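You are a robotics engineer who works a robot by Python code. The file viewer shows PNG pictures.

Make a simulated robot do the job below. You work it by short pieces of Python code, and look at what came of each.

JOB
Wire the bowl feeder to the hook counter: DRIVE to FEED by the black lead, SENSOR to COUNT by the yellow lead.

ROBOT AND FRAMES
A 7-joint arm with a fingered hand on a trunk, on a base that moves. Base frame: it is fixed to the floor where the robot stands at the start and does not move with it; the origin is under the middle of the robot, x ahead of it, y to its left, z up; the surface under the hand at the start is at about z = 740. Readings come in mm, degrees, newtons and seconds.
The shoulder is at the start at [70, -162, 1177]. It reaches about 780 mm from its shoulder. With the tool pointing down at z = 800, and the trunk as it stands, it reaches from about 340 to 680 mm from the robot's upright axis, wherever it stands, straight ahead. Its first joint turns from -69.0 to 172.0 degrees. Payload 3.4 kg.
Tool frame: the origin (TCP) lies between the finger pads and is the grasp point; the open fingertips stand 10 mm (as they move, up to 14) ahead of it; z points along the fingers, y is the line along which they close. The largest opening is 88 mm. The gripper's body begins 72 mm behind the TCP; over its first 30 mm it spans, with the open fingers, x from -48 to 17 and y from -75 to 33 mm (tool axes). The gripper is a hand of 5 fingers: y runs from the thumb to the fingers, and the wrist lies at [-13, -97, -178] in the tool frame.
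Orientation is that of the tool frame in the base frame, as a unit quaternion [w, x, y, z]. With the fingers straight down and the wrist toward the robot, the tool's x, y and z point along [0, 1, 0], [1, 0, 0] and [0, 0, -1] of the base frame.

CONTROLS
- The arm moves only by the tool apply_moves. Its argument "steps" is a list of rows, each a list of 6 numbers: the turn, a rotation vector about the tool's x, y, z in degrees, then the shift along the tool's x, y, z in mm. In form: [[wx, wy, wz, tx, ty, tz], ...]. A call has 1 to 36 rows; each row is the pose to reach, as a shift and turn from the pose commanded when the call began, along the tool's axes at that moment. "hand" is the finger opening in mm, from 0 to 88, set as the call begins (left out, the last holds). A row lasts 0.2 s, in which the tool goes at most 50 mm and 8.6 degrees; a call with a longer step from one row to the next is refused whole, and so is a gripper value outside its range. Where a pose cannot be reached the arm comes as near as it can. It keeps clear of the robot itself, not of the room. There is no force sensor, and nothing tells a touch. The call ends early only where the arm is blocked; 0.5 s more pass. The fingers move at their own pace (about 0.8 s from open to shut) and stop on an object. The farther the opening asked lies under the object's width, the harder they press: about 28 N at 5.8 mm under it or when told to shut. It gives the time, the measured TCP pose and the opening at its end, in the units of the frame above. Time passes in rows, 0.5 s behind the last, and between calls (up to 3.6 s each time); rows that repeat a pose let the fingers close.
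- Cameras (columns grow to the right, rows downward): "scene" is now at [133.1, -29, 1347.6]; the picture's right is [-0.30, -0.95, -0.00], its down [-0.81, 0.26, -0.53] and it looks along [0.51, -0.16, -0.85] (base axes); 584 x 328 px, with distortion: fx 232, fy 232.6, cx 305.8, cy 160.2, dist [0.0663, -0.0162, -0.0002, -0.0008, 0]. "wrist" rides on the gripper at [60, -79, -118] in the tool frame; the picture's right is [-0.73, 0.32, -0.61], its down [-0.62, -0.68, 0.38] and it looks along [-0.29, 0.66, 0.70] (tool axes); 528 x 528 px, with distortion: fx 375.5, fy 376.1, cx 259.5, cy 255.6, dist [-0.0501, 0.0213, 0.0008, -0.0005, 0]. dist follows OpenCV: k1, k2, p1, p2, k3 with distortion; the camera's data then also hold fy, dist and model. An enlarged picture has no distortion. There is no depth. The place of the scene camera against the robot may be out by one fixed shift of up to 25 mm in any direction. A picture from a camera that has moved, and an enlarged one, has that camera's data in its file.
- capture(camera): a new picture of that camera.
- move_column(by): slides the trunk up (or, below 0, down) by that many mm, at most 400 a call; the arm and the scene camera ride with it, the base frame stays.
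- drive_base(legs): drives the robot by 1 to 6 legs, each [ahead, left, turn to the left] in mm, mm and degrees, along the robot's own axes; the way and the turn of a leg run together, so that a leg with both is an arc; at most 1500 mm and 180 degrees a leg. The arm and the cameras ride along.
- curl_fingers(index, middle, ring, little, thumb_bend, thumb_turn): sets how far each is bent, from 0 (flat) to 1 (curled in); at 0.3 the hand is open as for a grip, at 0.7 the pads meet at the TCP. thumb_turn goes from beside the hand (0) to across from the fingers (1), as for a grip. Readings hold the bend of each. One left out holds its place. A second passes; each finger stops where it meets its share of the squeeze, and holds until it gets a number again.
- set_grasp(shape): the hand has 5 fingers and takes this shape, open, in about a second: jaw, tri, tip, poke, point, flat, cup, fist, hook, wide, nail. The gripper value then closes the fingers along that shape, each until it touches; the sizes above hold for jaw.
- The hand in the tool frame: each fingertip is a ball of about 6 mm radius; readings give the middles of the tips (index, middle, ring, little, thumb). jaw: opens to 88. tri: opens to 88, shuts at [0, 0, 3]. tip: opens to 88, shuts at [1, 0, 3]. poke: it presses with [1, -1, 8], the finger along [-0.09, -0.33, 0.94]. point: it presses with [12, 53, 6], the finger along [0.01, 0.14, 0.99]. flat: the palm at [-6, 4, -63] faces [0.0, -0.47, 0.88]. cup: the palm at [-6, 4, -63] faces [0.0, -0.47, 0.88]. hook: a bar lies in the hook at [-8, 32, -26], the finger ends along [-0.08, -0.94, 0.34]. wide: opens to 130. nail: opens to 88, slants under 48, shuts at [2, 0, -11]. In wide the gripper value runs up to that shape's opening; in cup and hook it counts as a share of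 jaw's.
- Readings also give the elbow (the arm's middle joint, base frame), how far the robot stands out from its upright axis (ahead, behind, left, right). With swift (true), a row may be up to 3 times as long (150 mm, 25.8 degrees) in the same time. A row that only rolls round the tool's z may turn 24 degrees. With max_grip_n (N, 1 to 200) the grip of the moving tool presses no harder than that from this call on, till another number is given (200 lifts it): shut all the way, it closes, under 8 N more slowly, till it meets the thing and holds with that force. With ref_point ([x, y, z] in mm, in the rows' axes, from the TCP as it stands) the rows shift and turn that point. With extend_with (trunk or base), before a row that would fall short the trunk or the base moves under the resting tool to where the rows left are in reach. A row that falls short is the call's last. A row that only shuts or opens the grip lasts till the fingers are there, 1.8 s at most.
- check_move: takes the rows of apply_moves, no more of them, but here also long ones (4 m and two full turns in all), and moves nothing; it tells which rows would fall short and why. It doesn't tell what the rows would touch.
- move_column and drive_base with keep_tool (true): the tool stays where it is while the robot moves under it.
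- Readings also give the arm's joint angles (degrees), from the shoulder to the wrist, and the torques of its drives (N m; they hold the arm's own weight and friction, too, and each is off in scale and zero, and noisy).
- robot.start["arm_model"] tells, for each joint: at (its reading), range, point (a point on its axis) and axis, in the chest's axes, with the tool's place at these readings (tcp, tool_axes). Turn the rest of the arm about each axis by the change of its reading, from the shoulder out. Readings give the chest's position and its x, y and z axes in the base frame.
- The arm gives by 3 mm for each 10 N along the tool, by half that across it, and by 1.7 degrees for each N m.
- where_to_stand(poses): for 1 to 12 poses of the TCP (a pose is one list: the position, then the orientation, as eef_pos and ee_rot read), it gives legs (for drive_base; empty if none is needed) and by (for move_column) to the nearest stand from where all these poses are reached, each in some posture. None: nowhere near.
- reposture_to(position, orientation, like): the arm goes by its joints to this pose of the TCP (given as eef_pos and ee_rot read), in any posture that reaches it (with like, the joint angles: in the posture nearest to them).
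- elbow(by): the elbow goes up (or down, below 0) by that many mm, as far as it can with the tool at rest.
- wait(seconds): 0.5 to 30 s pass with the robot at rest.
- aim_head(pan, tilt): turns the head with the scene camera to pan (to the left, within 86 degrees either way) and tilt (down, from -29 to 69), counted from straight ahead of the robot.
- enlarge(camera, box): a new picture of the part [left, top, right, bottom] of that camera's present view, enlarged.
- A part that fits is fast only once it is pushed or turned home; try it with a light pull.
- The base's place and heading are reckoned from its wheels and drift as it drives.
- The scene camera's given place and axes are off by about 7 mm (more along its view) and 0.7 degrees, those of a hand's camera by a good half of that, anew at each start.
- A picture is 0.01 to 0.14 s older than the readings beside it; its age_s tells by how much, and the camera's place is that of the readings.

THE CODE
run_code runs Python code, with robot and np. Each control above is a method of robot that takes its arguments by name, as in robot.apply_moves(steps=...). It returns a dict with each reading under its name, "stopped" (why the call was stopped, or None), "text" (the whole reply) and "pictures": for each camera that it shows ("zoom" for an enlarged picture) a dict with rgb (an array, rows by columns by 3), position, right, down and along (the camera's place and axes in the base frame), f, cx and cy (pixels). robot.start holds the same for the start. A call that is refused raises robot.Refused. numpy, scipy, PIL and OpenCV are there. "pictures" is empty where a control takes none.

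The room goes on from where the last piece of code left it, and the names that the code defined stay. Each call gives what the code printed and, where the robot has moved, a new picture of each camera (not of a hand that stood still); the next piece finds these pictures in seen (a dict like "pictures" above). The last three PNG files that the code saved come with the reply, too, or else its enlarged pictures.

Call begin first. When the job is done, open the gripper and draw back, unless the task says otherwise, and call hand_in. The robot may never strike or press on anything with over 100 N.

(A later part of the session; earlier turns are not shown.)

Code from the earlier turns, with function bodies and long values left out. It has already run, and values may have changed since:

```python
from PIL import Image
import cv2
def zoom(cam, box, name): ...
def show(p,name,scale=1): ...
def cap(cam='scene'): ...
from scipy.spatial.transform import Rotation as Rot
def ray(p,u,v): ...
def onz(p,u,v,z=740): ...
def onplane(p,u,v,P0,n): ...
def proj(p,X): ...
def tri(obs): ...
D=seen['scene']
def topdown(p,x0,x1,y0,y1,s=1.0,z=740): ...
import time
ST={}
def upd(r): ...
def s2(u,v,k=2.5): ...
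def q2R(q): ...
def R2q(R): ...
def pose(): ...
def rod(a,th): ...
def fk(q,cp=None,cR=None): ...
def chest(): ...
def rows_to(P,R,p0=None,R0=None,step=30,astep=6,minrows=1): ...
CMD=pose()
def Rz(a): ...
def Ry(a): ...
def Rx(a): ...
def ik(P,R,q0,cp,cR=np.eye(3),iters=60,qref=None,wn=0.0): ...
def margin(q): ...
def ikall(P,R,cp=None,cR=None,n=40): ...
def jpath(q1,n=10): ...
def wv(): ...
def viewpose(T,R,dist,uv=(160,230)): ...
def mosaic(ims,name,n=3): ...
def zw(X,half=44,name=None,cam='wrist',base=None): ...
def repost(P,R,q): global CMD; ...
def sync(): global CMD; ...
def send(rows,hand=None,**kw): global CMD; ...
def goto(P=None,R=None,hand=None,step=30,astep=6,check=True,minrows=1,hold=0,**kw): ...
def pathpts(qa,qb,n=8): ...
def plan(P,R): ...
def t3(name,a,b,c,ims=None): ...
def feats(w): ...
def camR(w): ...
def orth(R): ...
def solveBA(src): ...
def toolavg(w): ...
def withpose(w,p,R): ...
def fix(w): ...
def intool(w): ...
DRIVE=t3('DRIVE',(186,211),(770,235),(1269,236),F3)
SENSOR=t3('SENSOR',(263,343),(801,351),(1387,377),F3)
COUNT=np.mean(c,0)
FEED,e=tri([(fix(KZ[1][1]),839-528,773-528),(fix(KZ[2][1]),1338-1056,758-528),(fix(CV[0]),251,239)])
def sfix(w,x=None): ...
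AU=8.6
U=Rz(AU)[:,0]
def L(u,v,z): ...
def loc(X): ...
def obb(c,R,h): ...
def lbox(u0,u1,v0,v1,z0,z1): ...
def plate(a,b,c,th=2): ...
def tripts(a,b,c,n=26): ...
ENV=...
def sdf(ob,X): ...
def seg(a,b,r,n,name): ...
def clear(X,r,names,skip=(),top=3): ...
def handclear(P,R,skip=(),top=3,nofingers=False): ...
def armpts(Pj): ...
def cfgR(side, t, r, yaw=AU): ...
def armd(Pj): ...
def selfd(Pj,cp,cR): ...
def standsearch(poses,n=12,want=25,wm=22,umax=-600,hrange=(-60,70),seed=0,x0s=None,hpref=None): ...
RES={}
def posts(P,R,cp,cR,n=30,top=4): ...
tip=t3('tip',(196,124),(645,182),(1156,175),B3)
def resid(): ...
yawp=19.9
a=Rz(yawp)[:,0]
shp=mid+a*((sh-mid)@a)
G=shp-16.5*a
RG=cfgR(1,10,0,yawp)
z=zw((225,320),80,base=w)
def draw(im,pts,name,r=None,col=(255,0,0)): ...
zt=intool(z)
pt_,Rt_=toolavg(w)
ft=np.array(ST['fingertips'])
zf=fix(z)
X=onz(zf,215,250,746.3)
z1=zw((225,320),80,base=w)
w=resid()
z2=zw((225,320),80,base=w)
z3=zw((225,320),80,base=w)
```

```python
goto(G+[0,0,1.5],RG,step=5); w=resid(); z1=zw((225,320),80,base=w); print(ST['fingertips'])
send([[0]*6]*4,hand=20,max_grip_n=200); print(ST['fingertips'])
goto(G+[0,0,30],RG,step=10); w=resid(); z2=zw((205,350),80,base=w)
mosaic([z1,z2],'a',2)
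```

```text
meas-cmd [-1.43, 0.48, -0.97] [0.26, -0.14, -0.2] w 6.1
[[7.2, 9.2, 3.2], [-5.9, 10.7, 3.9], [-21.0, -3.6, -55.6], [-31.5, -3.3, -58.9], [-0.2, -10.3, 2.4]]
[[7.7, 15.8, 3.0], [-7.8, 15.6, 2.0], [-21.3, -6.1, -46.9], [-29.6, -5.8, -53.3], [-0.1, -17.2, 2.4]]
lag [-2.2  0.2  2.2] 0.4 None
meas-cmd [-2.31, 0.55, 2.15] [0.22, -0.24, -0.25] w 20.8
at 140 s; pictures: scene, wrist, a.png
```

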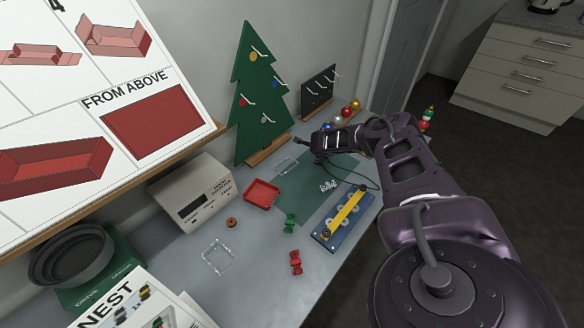

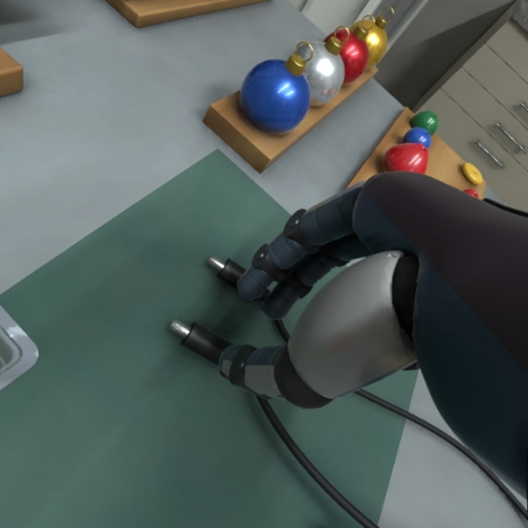

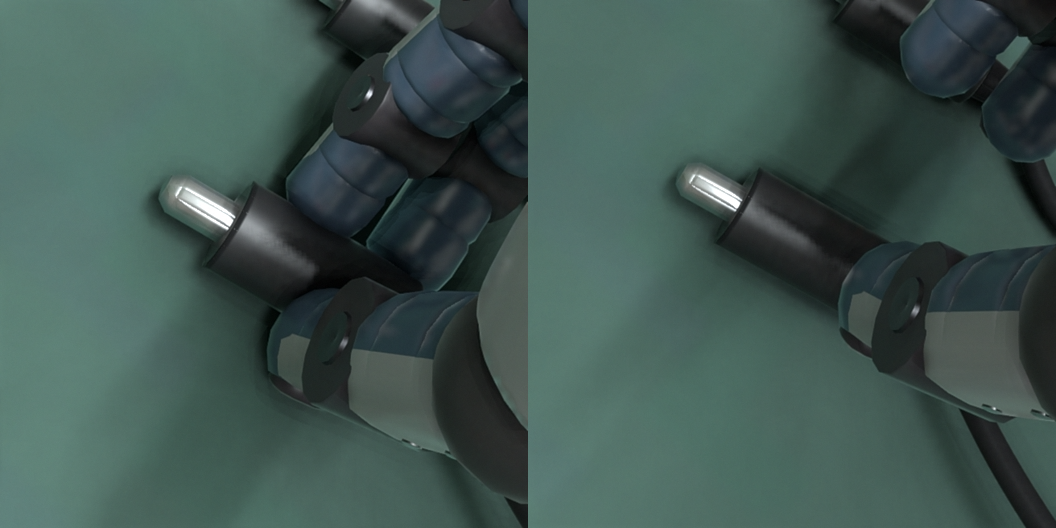

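```python
def rel(dp=(0,0,0),dR=None,**kw):
    return goto(CMD[0]+np.array(dp,float),CMD[1] if dR is None else dR@CMD[1],**kw)
def now(n=1):
    w=wv(); return toolavg(w)
zf=fix(z2); T1=onz(zf,679-528,172,746.3); S1=onz(zf,740-528,206,746.3); print(T1,S1,np.degrees(np.arctan2(*(T1-S1)[1::-1])))
off=toolavg(w)[0]-CMD[0]; off=np.array([-1.6,0.2,0.5])
G=S1-16.5*a; G[2]=749.5; RG=cfgR(1,4,0,yawp)
goto(G-off+[0,0,12],RG); resid()
goto(G-off+[0,0,-1],RG,step=4); resid()
send([[0]*6]*6,hand=7.5); w=resid(); print(ST['fingertips']); z1=zw((225,320),80,base=w)
rel([0,0,12],step=4); w=resid(); print(ST['fingertips']); z2=zw((225,320),80,base=w)
upd(robot.wait(seconds=8)); z3=zw((225,320),80,base=w); print(ST['fingertips'],ST['gripper_width'])
upd(robot.wait(seconds=15)); z4=zw((225,320),80,base=w); print(ST['fingertips'],ST['gripper_width'])
mosaic([z1,z2,z3,z4],'a',2)
```

```text
[ 536.1 -281.1  746.3] [ 526.7 -284.8  746.3] 21.617808108638933
lag [-1.1  1.7  2.3] 0.4 None
meas-cmd [-1.45, 1.76, 2.0] [0.2, -0.18, -0.28] w 20.8
meas-cmd [0.14, -1.13, 2.14] [0.13, -0.32, -0.22] w 20.8
meas-cmd [-0.06, -0.9, 2.17] [0.11, -0.21, -0.26] w 10.3
[[6.9, 9.2, 2.7], [-8.1, 11.0, 2.7], [-21.4, -3.6, -55.2], [-31.2, -5.0, -59.4], [-0.2, -8.6, 2.3]]
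meas-cmd [-1.09, -0.05, 1.36] [0.17, -0.27, -0.38] w 10.8
[[6.9, 9.2, 2.7], [-8.1, 11.0, 2.7], [-21.4, -3.6, -55.2], [-31.2, -5.0, -59.4], [-0.2, -8.6, 2.3]]
[[7.1, 8.6, 3.2], [-7.3, 8.8, 2.3], [-20.4, -5.5, -49.1], [-30.2, -7.4, -53.8], [0.5, -7.7, 2.5]] 7.6
[[8.1, 8.5, 2.8], [-6.9, 9.9, 2.9], [-21.2, -5.9, -47.1], [-30.7, -7.4, -52.6], [-0.1, -10.3, 2.1]] 7.7
at 168 s; pictures: scene, wrist, a.png
```

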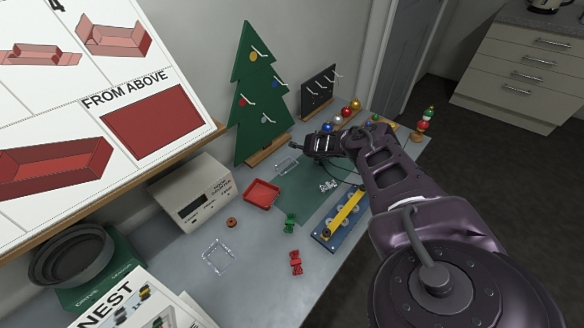

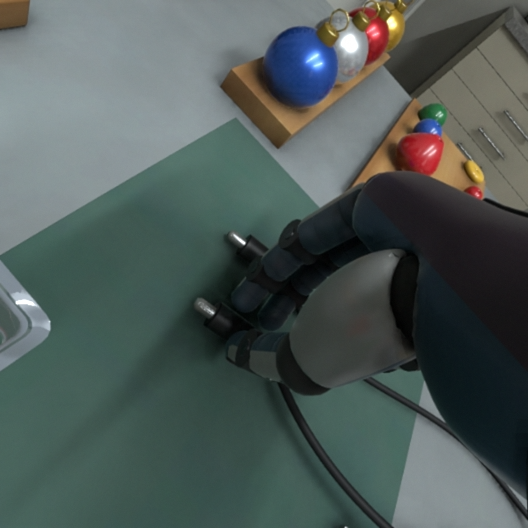

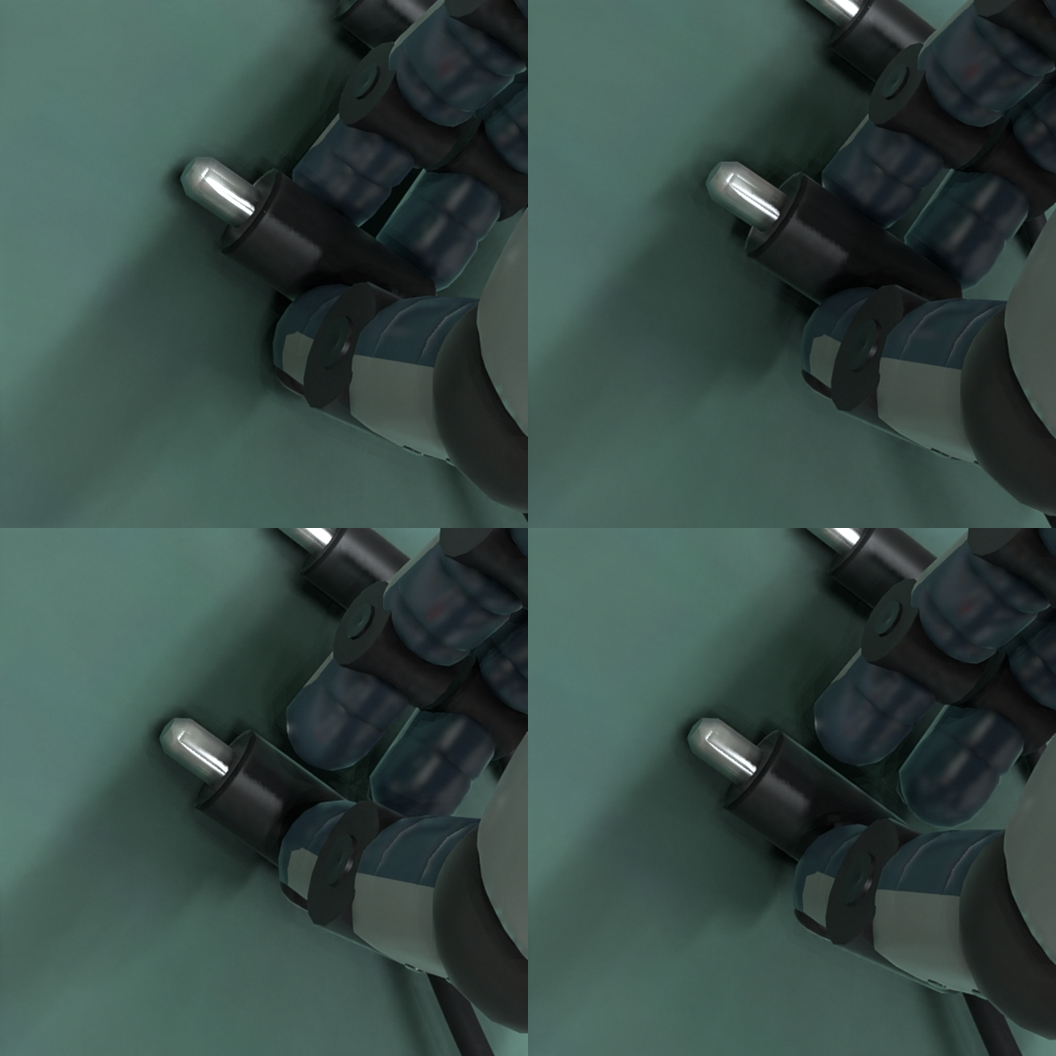

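```python
rel([0,0,45],hand=20,step=15)
upd(robot.set_grasp(shape='nail'))
RG=cfgR(1,0,0,yawp)
goto(None,RG,hand=22,minrows=5); print(ST['fingertips'],ST['gripper_width'],ST['bend'])
w=resid(); z1=zw((250,340),90,base=w); z2=zw([520,-288,746],60,base=fix(w))
mosaic([z1,z2],'a',2)
```

```text
[[1.8, 17.5, -11.4], [-7.5, -4.0, -39.2], [-21.2, -5.9, -47.1], [-30.7, -7.4, -52.6], [1.2, -21.2, -11.8]] 26.5 [0.71, 0.93, 0.95, 0.96, 0.49, 1.0]
meas-cmd [-0.72, -0.36, 1.2] [0.17, -0.24, -0.19] w 26.5
at 172 s; pictures: scene, wrist, a.png
```

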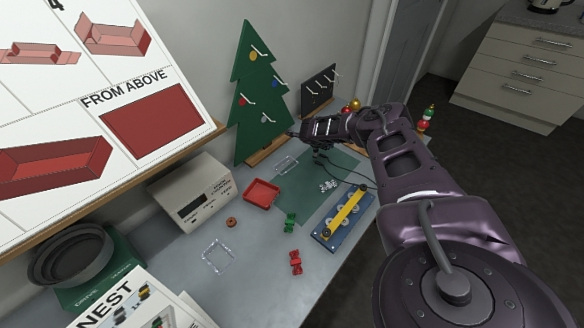

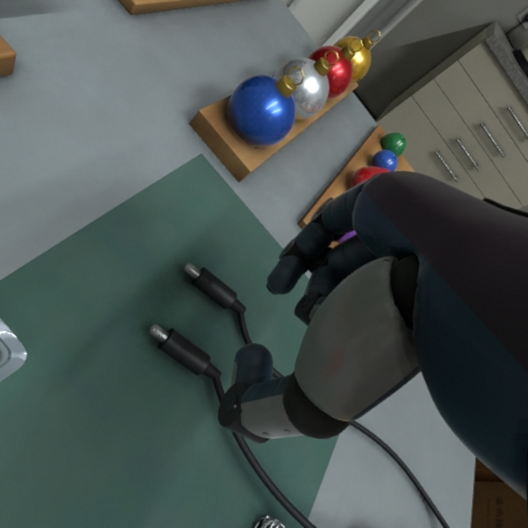

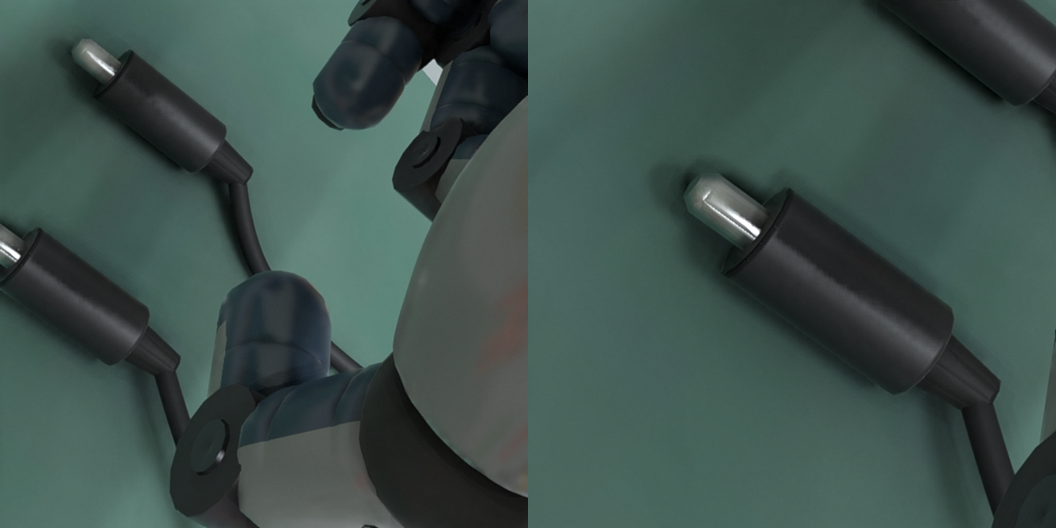

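```python
zf=fix(z2); T1=onz(zf,690-528,183,746.3); E1p=onz(zf,987-528,394,746.3); S1=onz(zf,759-528,231,746.3)
yawp=np.degrees(np.arctan2(*(T1-E1p)[1::-1])); a=Rz(yawp)[:,0]; print(T1,S1,E1p,yawp)
RG=cfgR(1,5,0,yawp); PIN=np.array([2,-1.5,-11.5])
C1=S1-17*a; off=np.array([-0.9,-0.2,1.2])
goto(C1+[0,0,14]-RG@PIN-off,RG); w=resid(); z0=zw((250,330),80,base=w)
goto(C1+[0,0,-1.5]-RG@PIN-off,RG,step=4); w=resid(); print(ST['fingertips']); z1=zw((250,330),80,base=w)
send([[0]*6]*6,hand=0,max_grip_n=5); w=resid(); print(ST['fingertips']); z2=zw((250,330),80,base=w)
rel([0,0,12],step=8); w=resid(); print(ST['fingertips']); z3=zw((250,330),80,base=w)
upd(robot.wait(seconds=8)); z4=zw((250,330),80,base=w); print(ST['fingertips'],ST['gripper_width'])
upd(robot.wait(seconds=15)); z5=zw((250,330),80,base=w); print(ST['fingertips'],ST['gripper_width'])
mosaic([z0,z1,z2,z3,z4,z5],'a',3)
```

```text
[ 534.7 -283.2  746.3] [ 525.3 -286.6  746.3] [ 491.8 -298.2  746.3] 19.2146862621611
meas-cmd [-1.33, 2.71, 0.9] [0.13, 0.06, -0.27] w 21.2
lag [-0.5 -0.5  3.5] 0.4 None
meas-cmd [-0.93, 0.61, 3.2] [0.17, -0.01, -0.3] w 21.3
[[2.0, 17.4, -11.1], [-7.5, -3.1, -38.4], [-20.4, -6.4, -46.0], [-30.7, -7.4, -52.6], [2.3, -16.9, -12.8]]
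lag [-2.3  2.1  2.5] 0.4 None
meas-cmd [-1.82, 2.51, 2.8] [0.07, 0.08, -0.3] w 10.5
[[3.2, 8.9, -10.2], [-6.7, -2.9, -46.6], [-21.3, -6.1, -51.1], [-30.0, -7.3, -56.2], [1.2, -12.5, -12.7]]
meas-cmd [-2.04, -0.2, 1.8] [0.08, 0.1, -0.23] w 7.9
[[3.5, 8.6, -10.0], [-6.2, -2.2, -48.3], [-21.0, -3.6, -54.0], [-30.1, -6.3, -57.7], [2.8, -12.4, -11.6]]
[[2.4, 7.8, -10.4], [-6.2, -2.2, -48.3], [-21.0, -3.6, -54.0], [-30.1, -6.3, -57.7], [2.7, -12.5, -13.0]] 8.4
[[3.4, 9.0, -9.7], [-6.2, -2.2, -48.3], [-21.0, -3.6, -54.0], [-30.1, -6.3, -57.7], [2.2, -11.6, -11.0]] 7.6
at 199 s; pictures: scene, wrist, a.png
```

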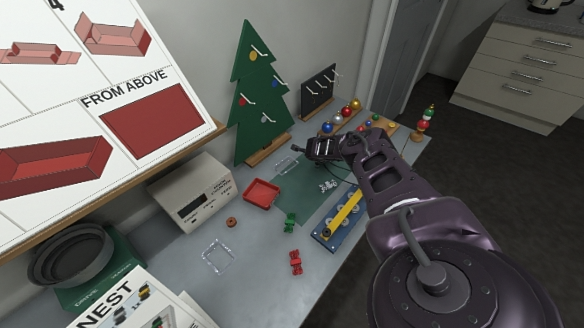

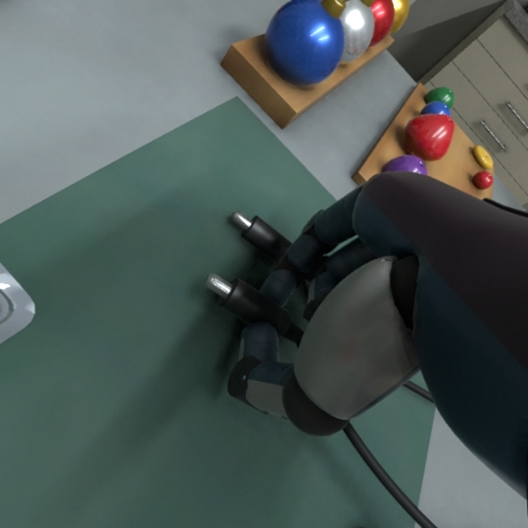

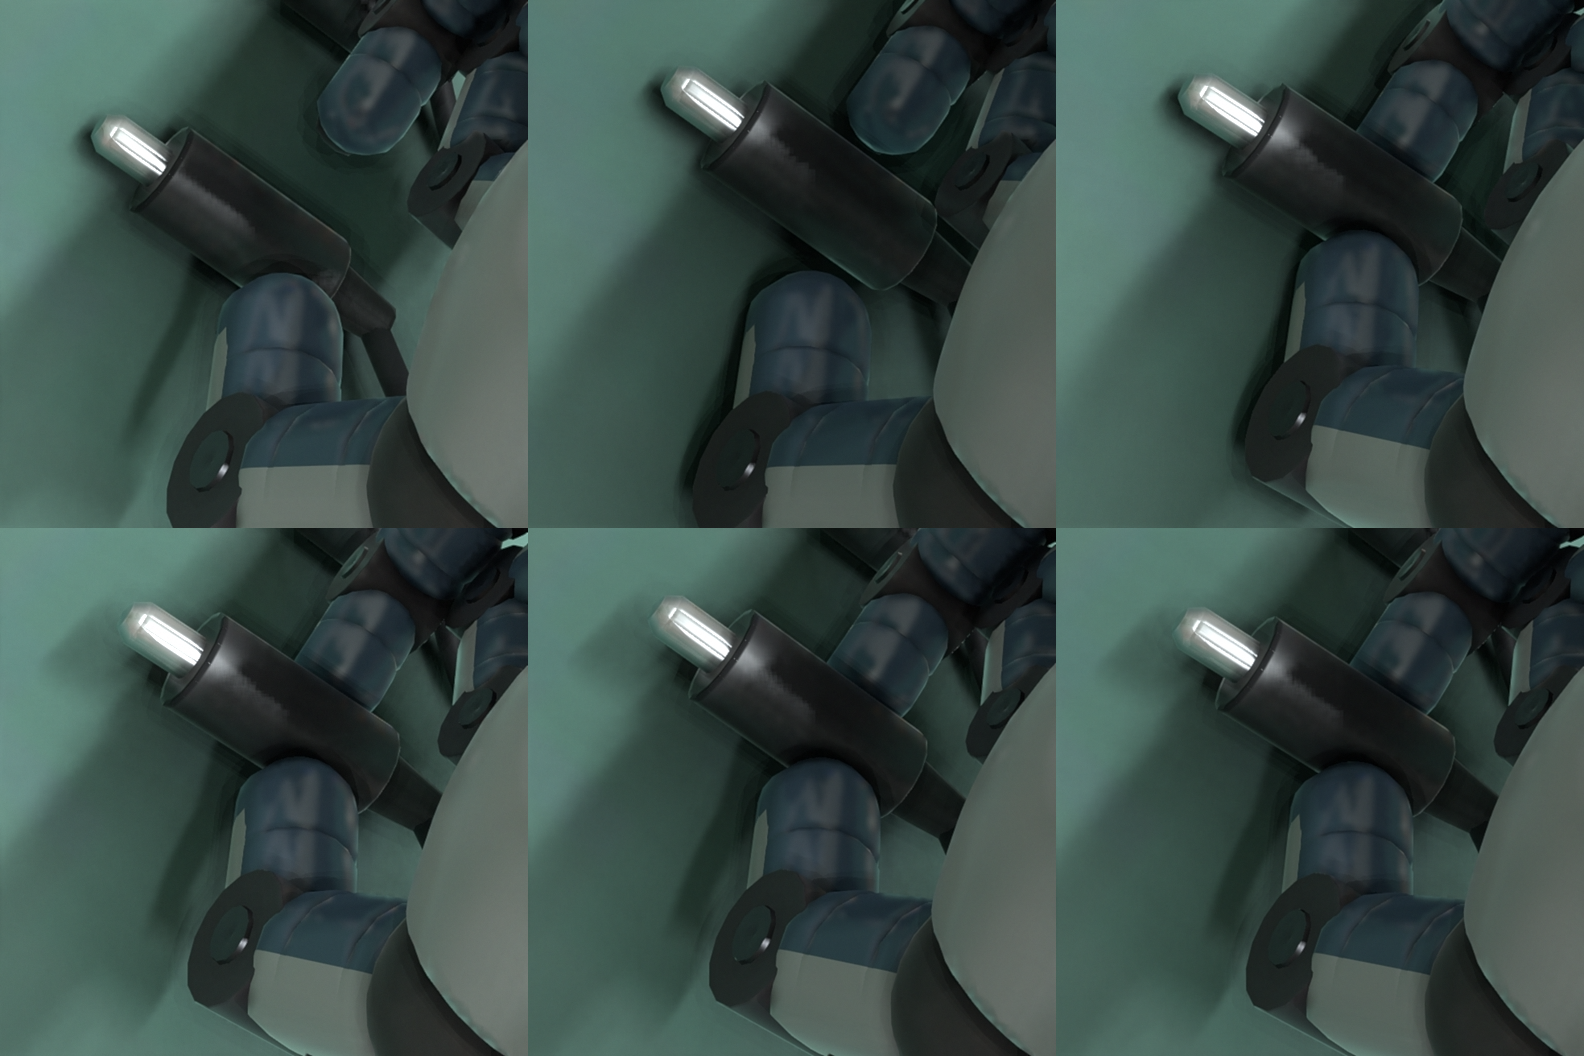

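```python
def hz(): return zw((250,330),80,base={'rgb':np.zeros((528,528,3))})
send([[0]*6]*4,hand=0,max_grip_n=9); z0=hz(); print(ST['fingertips'])
rel([-10,0,40],step=8); z1=hz()
rel([-30,-10,55],step=10); z2=hz(); print(ST['fingertips'],ST['joint angles'],ST['eef_pos'])
mosaic([z0,z1,z2],'a',3)
sz=zw([430,-330,790],50,cam='scene',base=sfix(cap()),name='b')
```

```text
[[2.6, 7.3, -11.2], [-6.4, -1.9, -48.5], [-22.3, -3.3, -55.3], [-31.3, -4.8, -59.0], [2.4, -11.6, -11.7]]
lag [-1.9 -0.5  2.3] 0.3 None
[[2.6, 7.3, -11.2], [-6.4, -1.9, -48.5], [-22.3, -3.3, -55.3], [-31.3, -4.8, -59.0], [2.4, -11.6, -11.7]] [60.8, 75.5, -96.5, 76.5, 44.3, -53.3, 110.8] [467.8, -304.3, 841.3]
at 204 s; pictures: scene, wrist, a.png, b.png
```

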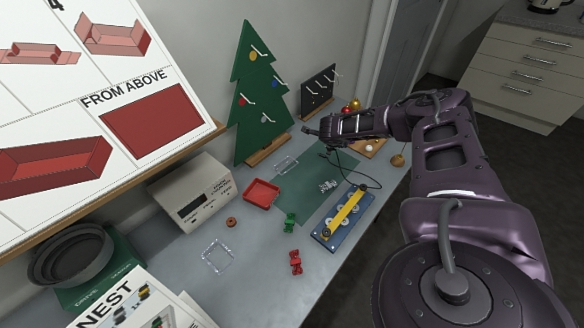

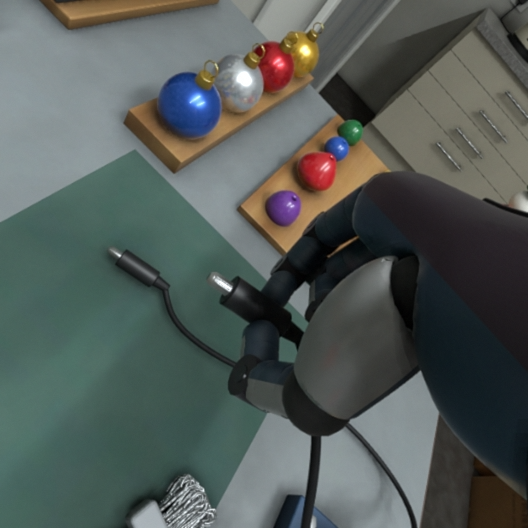

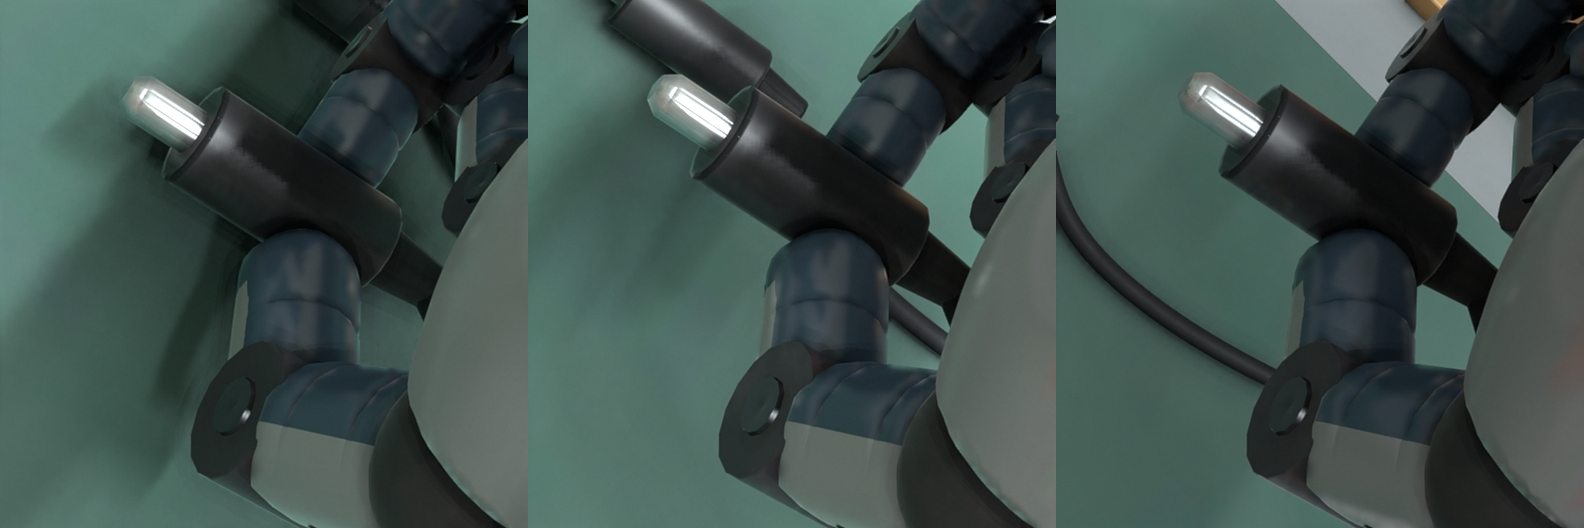

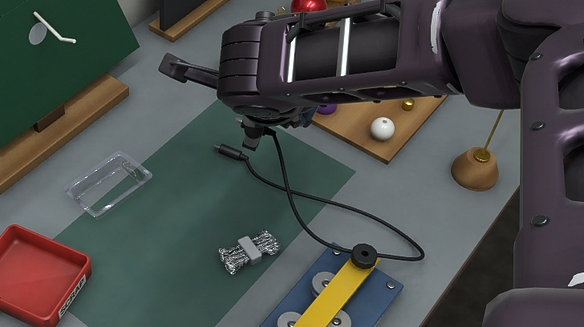

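```python
rel([-35,-25,20],step=15)
upd(robot.move_column(by=110)); upd(robot.move_column(by=112)); sync(); print(ST['eef_pos'],ST['chest position'],ST['joint angles'])
z0=hz(); show(z0,'a')
sz=zw([430,-330,850],50,cam='scene',base=sfix(cap()),name='b')
def simpath(wps,q=None,cp=None,cR=None,n=4,verbose=True,skip=()):
    q=np.array(ST['joint angles']) if q is None else q
    if cp is None: cp,cR=chest()
    p0,R0=fk(q,cp,cR)[:2]
    for P,R in wps:
        dv=Rot.from_matrix(R0.T@R).as_rotvec(); worst=(1e9,); mg=1e9; em=0
        for s in np.linspace(0,1,n+1)[1:]:
            Ps=p0+(np.array(P)-p0)*s; Rs=R0@Rot.from_rotvec(dv*s).as_matrix()
            q,e=ik(Ps,Rs,q,cp,cR); Pj=fk(q,cp,cR)[2]; em=max(em,e); mg=min(mg,margin(q))
            worst=min(worst,clear(*armpts(Pj),top=1,skip=skip)[0],handclear(Ps,Rs,top=1,nofingers=True,skip=skip)[0])
        if verbose: print(np.array(P),'e',round(em,3),'mg',round(mg),q,worst,'self',round(selfd(Pj,cp,cR)))
        p0,R0=np.array(P,float),R
    return q
simpath([([450,-320,1180],cfgR(1,30,10,10)),([470,-320,1300],cfgR(1,50,15,0)),([480,-320,1440],cfgR(1,65,15,0)),([440,-100,1460],cfgR(1,65,15,10)),([340,100,1460],cfgR(1,65,15,10))])
```

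```text
lag [-2.  -0.6  2.7] 0.2 None
[432.6, -327.7, 1080.7] [-30.4, 194.6, 1444.1] [66.4, 83.5, -102.6, 83.0, 44.6, -51.7, 110.0]
[ 450 -320 1180] e 0.0 mg 31 [ 73.1  97.  -96.   93.8  52.3 -44.7 119.9] (183.0, 'tree', 'cam') self 159
[ 470 -320 1300] e 0.0 mg 28 [ 81.8 103.4 -87.3 103.3  48.8 -53.  138.2] (204.8, 'tree', 'index') self 155
[ 480 -320 1440] e 0.0 mg 18 [ 89.9 103.4 -73.2 105.4  50.  -62.8 137.7] (230.1, 'tree', 'index') self 155
[ 440 -100 1460] e 0.0 mg 0 [ 29.7 106.  -10.  141.3  54.2 -81.  170.6] (292.3, 'tree', 'mid') self 158
[ 340  100 1460] e 0.446 mg 0 [ 17.  147.   25.9 144.  109.  -60.  172. ] (313.1, 'big', 'mid') self 44
at 210 s; pictures: scene, wrist, a.png, b.png
```

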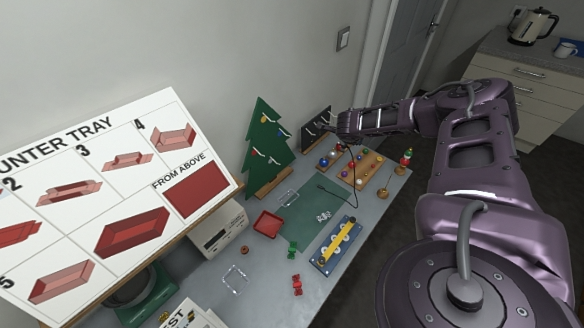

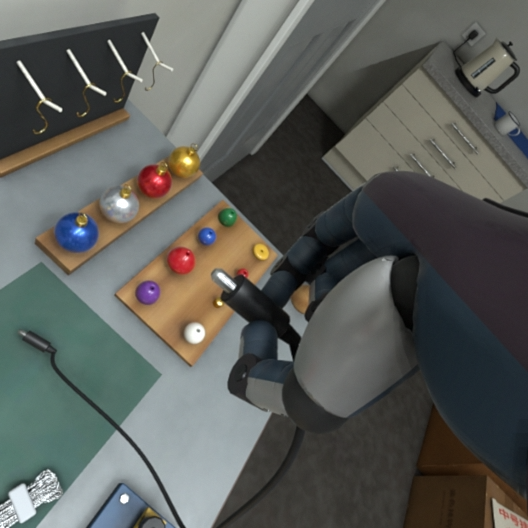

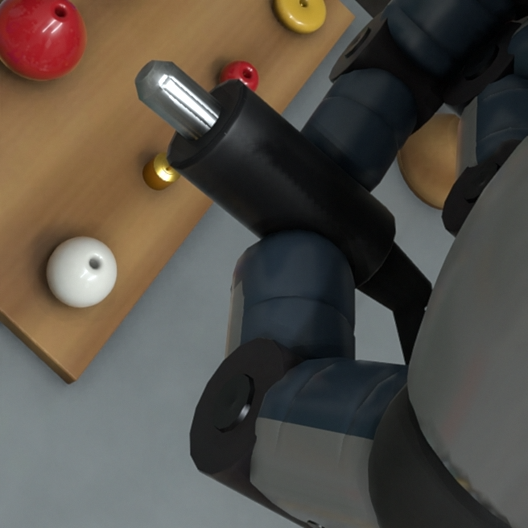

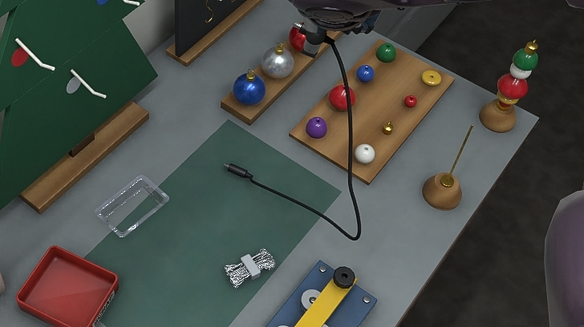

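```python
goto([445,-330,1150],cfgR(1,45,10,10),step=15,astep=3); print(ST['joint angles']); z0=hz()
goto([480,-335,1290],cfgR(1,65,15,0),step=15,astep=3); print(ST['joint angles']); z1=hz()
mosaic([z0,z1],'a',2)
sz=zw([470,-330,900],60,cam='scene',base=sfix(cap()),name='b')
```

```text
[66.6, 97.5, -104.7, 92.6, 19.9, -25.9, 161.6]
lag [ 0.7 -3.7  1.9] 0.2 None
[75.1, 103.7, -92.5, 102.5, 24.0, -39.5, 170.1]
at 217 s; pictures: scene, wrist, a.png, b.png
```

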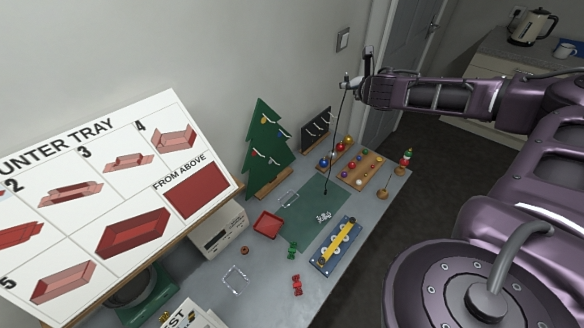

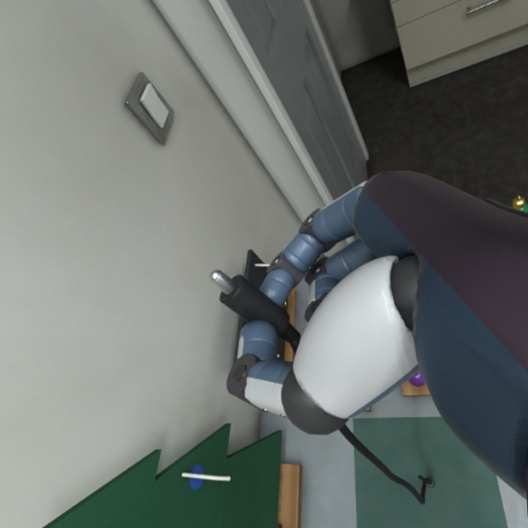

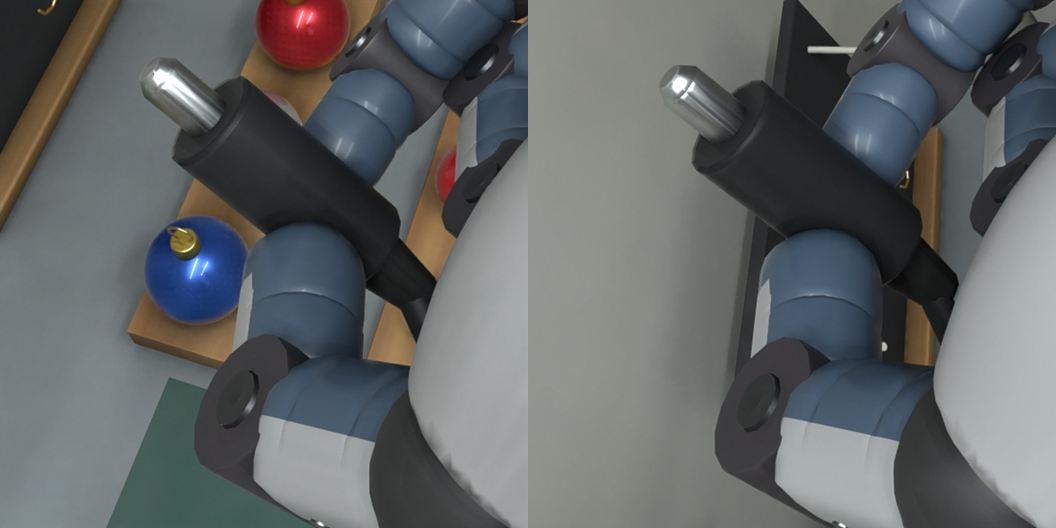

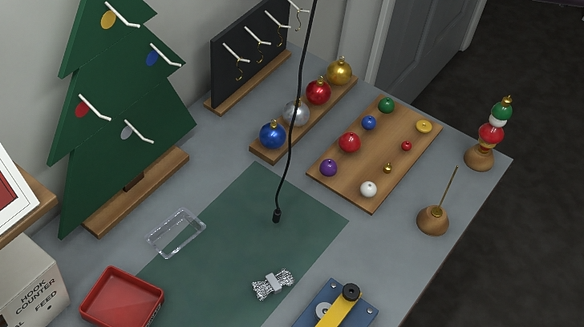

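```python
w=wv(); zz=zw((425,485),44,base=w,name='a'); sz=zw([480,-330,760],27,cam='scene',base=sfix(cap()),name='b')
print(tri([(fix(w),428,482),(sfix(sz),*proj(sfix(sz),[490,-335,750])[0])]))
HAND=seg((2.5,10,-10.5),(3,32,-24),7,5,'index')+seg((3,32,-24),(10,22,-66),9,4,'index')\
 +seg((2,-12,-11.5),(2,-30,-13),7.5,4,'thumb')+seg((2,-30,-13),(3,-36,-40),10,3,'thumb')+seg((3,-30,-45),(3,-25,-75),16,3,'thumb')\
 +seg((-7,-3,-42),(-8,12,-24),8,3,'mid2')+seg((-8,12,-24),(-8,22,-64),8,4,'mid2')\
 +seg((-22,-6,-45),(-23,8,-22),8,3,'ring')+seg((-23,8,-22),(-24,22,-64),8,4,'ring')+seg((-31,-7,-52),(-36,6,-30),8,3,'little')+seg((-36,6,-30),(-39,18,-68),8,4,'little')\
 +seg((-33,12,-76),(-30,-30,-105),15,4,'palm')+seg((2,14,-76),(2,-35,-105),16,4,'palm')+seg((-13,-35,-98),(-13,-64,-134),34,3,'flange')+[('wrist',np.array([-13,-97,-178.]),45)]\
 +[('cam',np.array([63,-86,-125.]),22)]+seg((15,-65,-130),(55,-85,-128),10,3,'stalk')
HN=[h[0] for h in HAND]; HP=np.array([h[1] for h in HAND],float); HR=np.array([h[2] for h in HAND],float)
def tcp_for(Sx,R,back): return Sx-back*U-R@PIN
for nm,Sx in dict(DRIVE=DRIVE,SENSOR=SENSOR,COUNT=COUNT,FEED=FEED).items():
    print(nm)
    for t,r in [(0,0),(5,0),(10,0),(15,0),(20,0),(30,0),(10,20),(10,45),(20,45),(10,60)]:
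        if nm!='DRIVE' and r: continue
        R=cfgR(1,t,r); print('  ',t,r,'in',handclear(tcp_for(Sx,R,17),R),'| out',handclear(tcp_for(Sx,R,45),R,top=2))
```

```text
(array([ 482.7, -321.5,  772.6]), array([2.8, 2.8]))
DRIVE
   0 0 in [(-1.2, 'bowl', 'index'), (0.0, 'feeder', 'thumb'), (16.3, 'gold', 'index')] | out [(14.7, 'gold', 'index'), (26.6, 'bowl', 'index')]
   5 0 in [(2.9, 'feeder', 'thumb'), (3.5, 'bowl', 'index'), (16.3, 'gold', 'index')] | out [(14.7, 'gold', 'index'), (30.9, 'feeder', 'thumb')]
   10 0 in [(5.8, 'feeder', 'thumb'), (7.8, 'bowl', 'index'), (16.4, 'gold', 'index')] | out [(14.8, 'gold', 'index'), (32.1, 'table', 'thumb')]
   15 0 in [(7.4, 'feeder', 'thumb'), (11.3, 'bowl', 'index'), (16.5, 'gold', 'index')] | out [(14.8, 'gold', 'index'), (32.1, 'table', 'thumb')]
   20 0 in [(7.5, 'feeder', 'thumb'), (14.9, 'bowl', 'index'), (16.0, 'gold', 'ring')] | out [(14.9, 'gold', 'index'), (32.1, 'table', 'thumb')]
   30 0 in [(7.7, 'feeder', 'thumb'), (11.3, 'gold', 'ring'), (21.4, 'bowl', 'index')] | out [(11.3, 'gold', 'ring'), (29.3, 'table', 'ring')]
   10 20 in [(7.1, 'feeder', 'thumb'), (7.9, 'bowl', 'index'), (12.9, 'gold', 'index')] | out [(10.9, 'gold', 'index'), (28.9, 'table', 'index')]
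   10 45 in [(1.4, 'gold', 'index'), (7.3, 'feeder', 'thumb'), (8.4, 'bowl', 'thumb')] | out [(-1.2, 'gold', 'index'), (16.8, 'table', 'index')]
   20 45 in [(-0.2, 'gold', 'index'), (7.5, 'feeder', 'thumb'), (14.9, 'bowl', 'thumb')] | out [(-1.5, 'gold', 'index'), (1.1, 'gusset', 'wrist')]
   10 60 in [(-2.2, 'gold', 'index'), (6.1, 'bowl', 'thumb'), (7.2, 'feeder', 'thumb')] | out [(-9.1, 'gold', 'index'), (8.9, 'table', 'index')]
SENSOR
   0 0 in [(-13.2, 'bowl', 'cam'), (-0.2, 'feeder', 'thumb'), (15.1, 'gold', 'thumb')] | out [(-12.7, 'bowl', 'cam'), (13.8, 'gold', 'thumb')]
   5 0 in [(-8.3, 'bowl', 'cam'), (2.7, 'feeder', 'thumb'), (15.1, 'gold', 'thumb')] | out [(-4.8, 'bowl', 'cam'), (13.8, 'gold', 'thumb')]
   10 0 in [(-4.4, 'bowl', 'cam'), (5.7, 'feeder', 'thumb'), (15.0, 'gold', 'thumb')] | out [(3.7, 'bowl', 'cam'), (13.7, 'gold', 'thumb')]
   15 0 in [(-0.6, 'bowl', 'cam'), (7.2, 'feeder', 'thumb'), (15.0, 'gold', 'thumb')] | out [(12.5, 'bowl', 'cam'), (13.7, 'gold', 'thumb')]
   20 0 in [(4.6, 'bowl', 'cam'), (7.3, 'feeder', 'thumb'), (14.9, 'gold', 'thumb')] | out [(13.7, 'gold', 'thumb'), (21.5, 'bowl', 'cam')]
   30 0 in [(7.6, 'feeder', 'thumb'), (14.7, 'gold', 'thumb'), (17.3, 'bowl', 'thumb')] | out [(13.6, 'gold', 'thumb'), (16.8, 'gusset', 'flange')]
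COUNT
   0 0 in [(-0.5, 'counter', 'flange'), (25.4, 'tray', 'ring'), (32.0, 'table', 'thumb')] | out [(14.2, 'tray', 'thumb'), (27.4, 'counter', 'flange')]
   5 0 in [(4.3, 'counter', 'thumb'), (23.1, 'tray', 'ring'), (32.0, 'table', 'thumb')] | out [(14.1, 'tray', 'thumb'), (31.3, 'counter', 'cam')]
   10 0 in [(7.2, 'counter', 'thumb'), (20.8, 'tray', 'ring'), (32.0, 'table', 'thumb')] | out [(14.0, 'tray', 'thumb'), (32.0, 'table', 'thumb')]
   15 0 in [(8.8, 'counter', 'thumb'), (18.5, 'tray', 'little'), (31.9, 'table', 'thumb')] | out [(13.9, 'tray', 'thumb'), (31.9, 'table', 'thumb')]
   20 0 in [(8.9, 'counter', 'thumb'), (14.9, 'tray', 'little'), (31.9, 'table', 'thumb')] | out [(11.8, 'tray', 'ring'), (30.6, 'poster', 'wrist')]
   30 0 in [(7.5, 'tray', 'little'), (9.2, 'counter', 'thumb'), (29.1, 'table', 'ring')] | out [(7.1, 'tray', 'ring'), (16.5, 'poster', 'wrist')]
FEED
   0 0 in [(-0.5, 'counter', 'flange'), (13.4, 'scrap', 'index'), (25.3, 'tree', 'index')] | out [(6.4, 'counter', 'cam'), (13.4, 'scrap', 'index')]
   5 0 in [(4.4, 'counter', 'thumb'), (13.4, 'scrap', 'index'), (29.4, 'tree', 'index')] | out [(11.3, 'counter', 'cam'), (13.4, 'scrap', 'index')]
   10 0 in [(7.3, 'counter', 'thumb'), (13.4, 'scrap', 'index'), (31.1, 'spool', 'thumb')] | out [(13.4, 'scrap', 'index'), (15.8, 'counter', 'cam')]
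   15 0 in [(8.8, 'counter', 'thumb'), (13.4, 'scrap', 'index'), (31.0, 'spool', 'thumb')] | out [(13.4, 'scrap', 'index'), (16.9, 'spool', 'thumb')]
   20 0 in [(9.0, 'counter', 'thumb'), (13.4, 'scrap', 'index'), (30.9, 'spool', 'thumb')] | out [(13.4, 'scrap', 'index'), (16.8, 'spool', 'thumb')]
   30 0 in [(9.2, 'counter', 'thumb'), (13.4, 'scrap', 'index'), (28.5, 'table', 'ring')] | out [(13.4, 'scrap', 'index'), (16.7, 'spool', 'thumb')]
at 220 s; pictures: a.png, b.png
```

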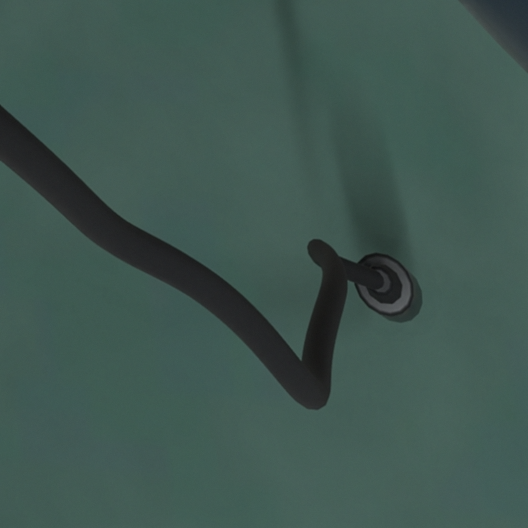

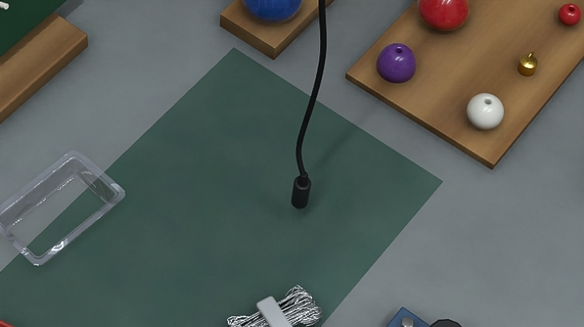

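```python
def los(cp,cR,X):
    H=cp+cR@np.array([130,0,170]); s=np.linspace(0.02,0.93,60)[:,None]; Y=H+(np.array(X)-H)*s
    return min((round(float(sdf(ENV[k],Y).min()),0),k) for k in('poster','shelf','gusset','bowl'))
t0=time.time()
for t,r in [(15,0),(15,25)]:
    R=cfgR(1,t,r); print('DRIVE',t,r)
    out=standsearch([(tcp_for(DRIVE,R,30),R)],n=22,seed=3,umax=-590)
    RES[('D',t,r)]=out
    for c,x in out[:12]:
        cp=L(x[0]*100,x[1]*100,x[3]*100); print('    ',round(c,1),(x[:4]*[100,100,30,100]),x[4:]*30,los(cp,Rz(AU+x[2]*30),DRIVE))
print(time.time()-t0)
```

```text
DRIVE 15 0
0.0 base [-590.1  395.5 1113.8] head 28 q [ 87.3  20.1 125.   88.3 -65.5 -18.3  -6. ] mg 22 [(24.9, 'poster', 'fore'), (79.0, 'shelf', 'fore')] elb [-145.5  305.1 1084.4]
0.0 base [-590.   356.3 1124.2] head 31 q [ 85.1  16.6 125.1  92.4 -61.2 -19.   -5.1] mg 22 [(24.9, 'poster', 'upper'), (79.1, 'shelf', 'fore')] elb [-145.4  305.7 1083.6]
0.1 base [-600.9  351.3 1065.7] head 37 q [102.9  28.7 125.   97.4 -61.3 -11.6 -21.3] mg 22 [(29.5, 'poster', 'fore'), (74.6, 'shelf', 'fore')] elb [-142.3  287.2 1108.2]
0.1 base [-590.   307.7 1085.5] head 41 q [ -44.   125.   -39.   103.2 -117.9   33.9    7.3] mg 22 [(24.9, 'poster', 'fore'), (32.0, 'shelf', 'fore')] elb [-162.2  120.9 1187.9]
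     0.0 [-590.1  395.5   27.9 1113.8] [ 87.3  20.1 125.   88.3 -65.5 -18.3  -6. ] (2.0, 'poster')
     0.0 [-590.   356.3   30.7 1124.2] [ 85.1  16.6 125.1  92.4 -61.2 -19.   -5.1] (-0.0, 'poster')
     0.1 [-600.9  351.3   37.2 1065.7] [102.9  28.7 125.   97.4 -61.3 -11.6 -21.3] (0.0, 'poster')
     0.1 [-590.   307.7   41.2 1085.5] [ -44.   125.   -39.   103.2 -117.9   33.9    7.3] (2.0, 'poster')
     0.1 [-590.8  413.3   45.1 1037.8] [ -44.   125.   -66.9   92.1   40.    -5.5 -150. ] (2.0, 'poster')
     0.1 [-591.4  428.1   46.9 1015.8] [-44.  125.  -74.3  90.1 112.5   3.4 138.9] (-2.0, 'poster')
     0.1 [-590.   265.8   49.6 1298.5] [  41.9   69.  -125.    66.7 -124.4   40.9    6.4] (16.0, 'poster')
     0.1 [-621.9  354.1   50.4 1098.9] [ 92.3  47.2 125.   87.1 -68.3 -16.1  -9.6] (1.0, 'poster')
     0.2 [-605.9  206.    55.7 1063.1] [109.6  33.1 125.  109.4 -29.1  -6.3 -46.9] (0.0, 'poster')
     6.7 [-590.1  438.1   50.1 1257.6] [  19.    72.7 -126.1   44.1   91.2  -11.5  155.4] (13.0, 'poster')
     14.1 [-590.1  164.    54.2 1335.1] [  44.1   57.8 -129.8   61.8   64.6  -44.1 -168.9] (18.0, 'poster')
     14.7 [-590.   267.7   32.8 1294.7] [ 62.1  12.6 139.7  65.5  41.9   5.3 -88.6] (21.0, 'poster')
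DRIVE 15 25
0.0 base [-590.   315.8 1105.6] head 25 q [ 94.9  16.7 124.6  92.2 -79.2 -40.3   6.7] mg 22 [(24.9, 'poster', 'fore'), (25.0, 'shelf', 'fore')] elb [-149.5  225.2 1114.8]
0.0 base [-591.9  337.3 1150.7] head 29 q [ 83.7  24.2 125.   84.  -72.7 -43.7   6.7] mg 22 [(25.0, 'poster', 'fore'), (27.2, 'shelf', 'fore')] elb [-146.7  232.8 1105.3]
0.0 base [-590.   335.1 1166.9] head 31 q [ 79.   25.4 125.   82.6 -68.7 -45.6   6.9] mg 22 [(25.0, 'poster', 'fore'), (28.4, 'shelf', 'fore')] elb [-145.3  236.5 1100.2]
0.1 base [-601.8  336.8 1148.9] head 39 q [ 79.2  37.1 124.4  81.7 -70.9 -48.    6.5] mg 23 [(25.3, 'poster', 'fore'), (30.7, 'shelf', 'fore')] elb [-142.3  243.2 1090.2]
     0.0 [-590.   315.8   25.3 1105.6] [ 94.9  16.7 124.6  92.2 -79.2 -40.3   6.7] (2.0, 'poster')
     0.0 [-591.9  337.3   29.  1150.7] [ 83.7  24.2 125.   84.  -72.7 -43.7   6.7] (2.0, 'poster')
     0.0 [-590.   335.1   30.9 1166.9] [ 79.   25.4 125.   82.6 -68.7 -45.6   6.9] (0.0, 'poster')
     0.1 [-601.8  336.8   39.5 1148.9] [ 79.2  37.1 124.4  81.7 -70.9 -48.    6.5] (-1.0, 'poster')
     0.1 [-605.6  211.8   41.7 1120.2] [ 92.1  21.4 124.5 100.3 -70.4 -41.3   7.1] (-0.0, 'poster')
     0.7 [-590.   278.3   31.7 1214.3] [ 73.   17.5 128.3  82.6 -62.  -42.1  10.4] (6.0, 'poster')
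     2.7 [-590.3  392.7   39.4 1061. ] [ -38.   121.1  -63.6   82.9   37.5   18.2 -151.3] (1.0, 'poster')
     3.3 [-590.   333.3   44.8 1288.6] [  34.2   74.4 -125.    54.5  -31.1    6.4  -88.1] (17.0, 'poster')
     3.3 [-601.4  317.5   37.6 1106.1] [-44.  121.1 -42.9  90.2 142.   -6.1 105.1] (0.0, 'poster')
     3.4 [-627.6  247.1   45.9 1096.5] [-41.6 122.9 -47.4  93.5 142.3  -5.9 112.8] (3.0, 'poster')
     3.4 [-590.   311.    33.4 1096.9] [-44.  125.  -37.7  95.  -70.2   7.8 -43.2] (3.0, 'poster')
     4.7 [-590.1  202.5   38.3 1382.1] [  39.7   47.9 -126.1   40.3   93.4  -15.5  152.4] (33.0, 'poster')
38.806955337524414
at 220 s; pictures: none, as the robot has not moved
```

```python
print(loc(CMD[0]),loc(chest()[0]))
for n,(u,v) in dict(red1=(311,239),red2=(326,217),red3=(332,225),red4=(318,241),gr1=(335,197),gr2=(358,190),trayFL=(266,178),trayFR=(286,179),trayBL=(267,153),trayBR=(288,152),strt=(353,258),strt2=(354,222),scrapFL=(336,167)).items(): print(n,loc(onz(sfix(D),u,v,750)))
for bv in (0,60,120):
  for cz in (1180,1260):
    cp=L(-592,bv,cz); R=cfgR(1,10,0,AU+10); P=L(-230,-300,746)-R@PIN
    q,e=ik(P,R,[55,68,-96,62,43,-40,117],cp,Rz(AU)); Pj=fk(q,cp,Rz(AU))[2]
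    print(bv,cz,round(e,3),q,round(margin(q)),clear(*armpts(Pj),top=2),handclear(P,R,skip=('table',)))
```

```text
[-167.8 -722.  1290. ] [-594.2 -120.9 1447.9]
red1 [-330.6 -336.2  750. ]
red2 [-275.3 -374.4  750. ]
red3 [-295.3 -389.2  750. ]
red4 [-334.8 -353.5  750. ]
gr1 [-220.2 -400.   750. ]
gr2 [-198.1 -464.   750. ]
trayFL [-168.7 -207.   750. ]
trayFR [-170.4 -263.6  750. ]
trayBL [ -86.3 -201.   750. ]
trayBR [ -81.  -263.7  750. ]
strt [-370.4 -436.1  750. ]
strt2 [-286.  -445.7  750. ]
scrapFL [-128.2 -406.5  750. ]
0 1180 0.025 [  70.8   53.4 -129.7  113.    29.1  -81.   172. ] 0 [(51.5, 'poster', 'fore'), (121.3, 'gusset', 'fore')] [(48.4, 'poster', 'wrist'), (60.6, 'tray', 'thumb'), (87.9, 'strt', 'index')]
0 1260 0.0 [ 40.2  49.9 -99.9  95.6  16.7 -80.  161.5] 1 [(48.2, 'poster', 'fore'), (116.8, 'gusset', 'fore')] [(48.4, 'poster', 'wrist'), (60.6, 'tray', 'thumb'), (87.9, 'strt', 'index')]
60 1180 0.0 [ 47.3  66.3 -98.7 109.7  20.7 -79.6 154. ] 1 [(48.2, 'poster', 'fore'), (116.8, 'gusset', 'fore')] [(48.4, 'poster', 'wrist'), (60.6, 'tray', 'thumb'), (87.9, 'strt', 'index')]
60 1260 0.0 [ 40.1  56.2 -99.9  92.1  16.3 -70.6 158.5] 10 [(48.2, 'poster', 'fore'), (116.8, 'gusset', 'fore')] [(48.4, 'poster', 'wrist'), (60.6, 'tray', 'thumb'), (87.9, 'strt', 'index')]
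120 1180 0.0 [ 47.5  72.  -98.8 103.6  21.2 -68.7 149.3] 12 [(48.2, 'poster', 'fore'), (116.8, 'gusset', 'fore')] [(48.4, 'poster', 'wrist'), (60.6, 'tray', 'thumb'), (87.9, 'strt', 'index')]
120 1260 0.0 [ 40.   60.8 -99.7  85.8  16.8 -60.2 155.2] 17 [(48.2, 'poster', 'fore'), (116.8, 'gusset', 'fore')] [(48.4, 'poster', 'wrist'), (60.6, 'tray', 'thumb'), (87.9, 'strt', 'index')]
at 220 s; pictures: none, as the robot has not moved
```

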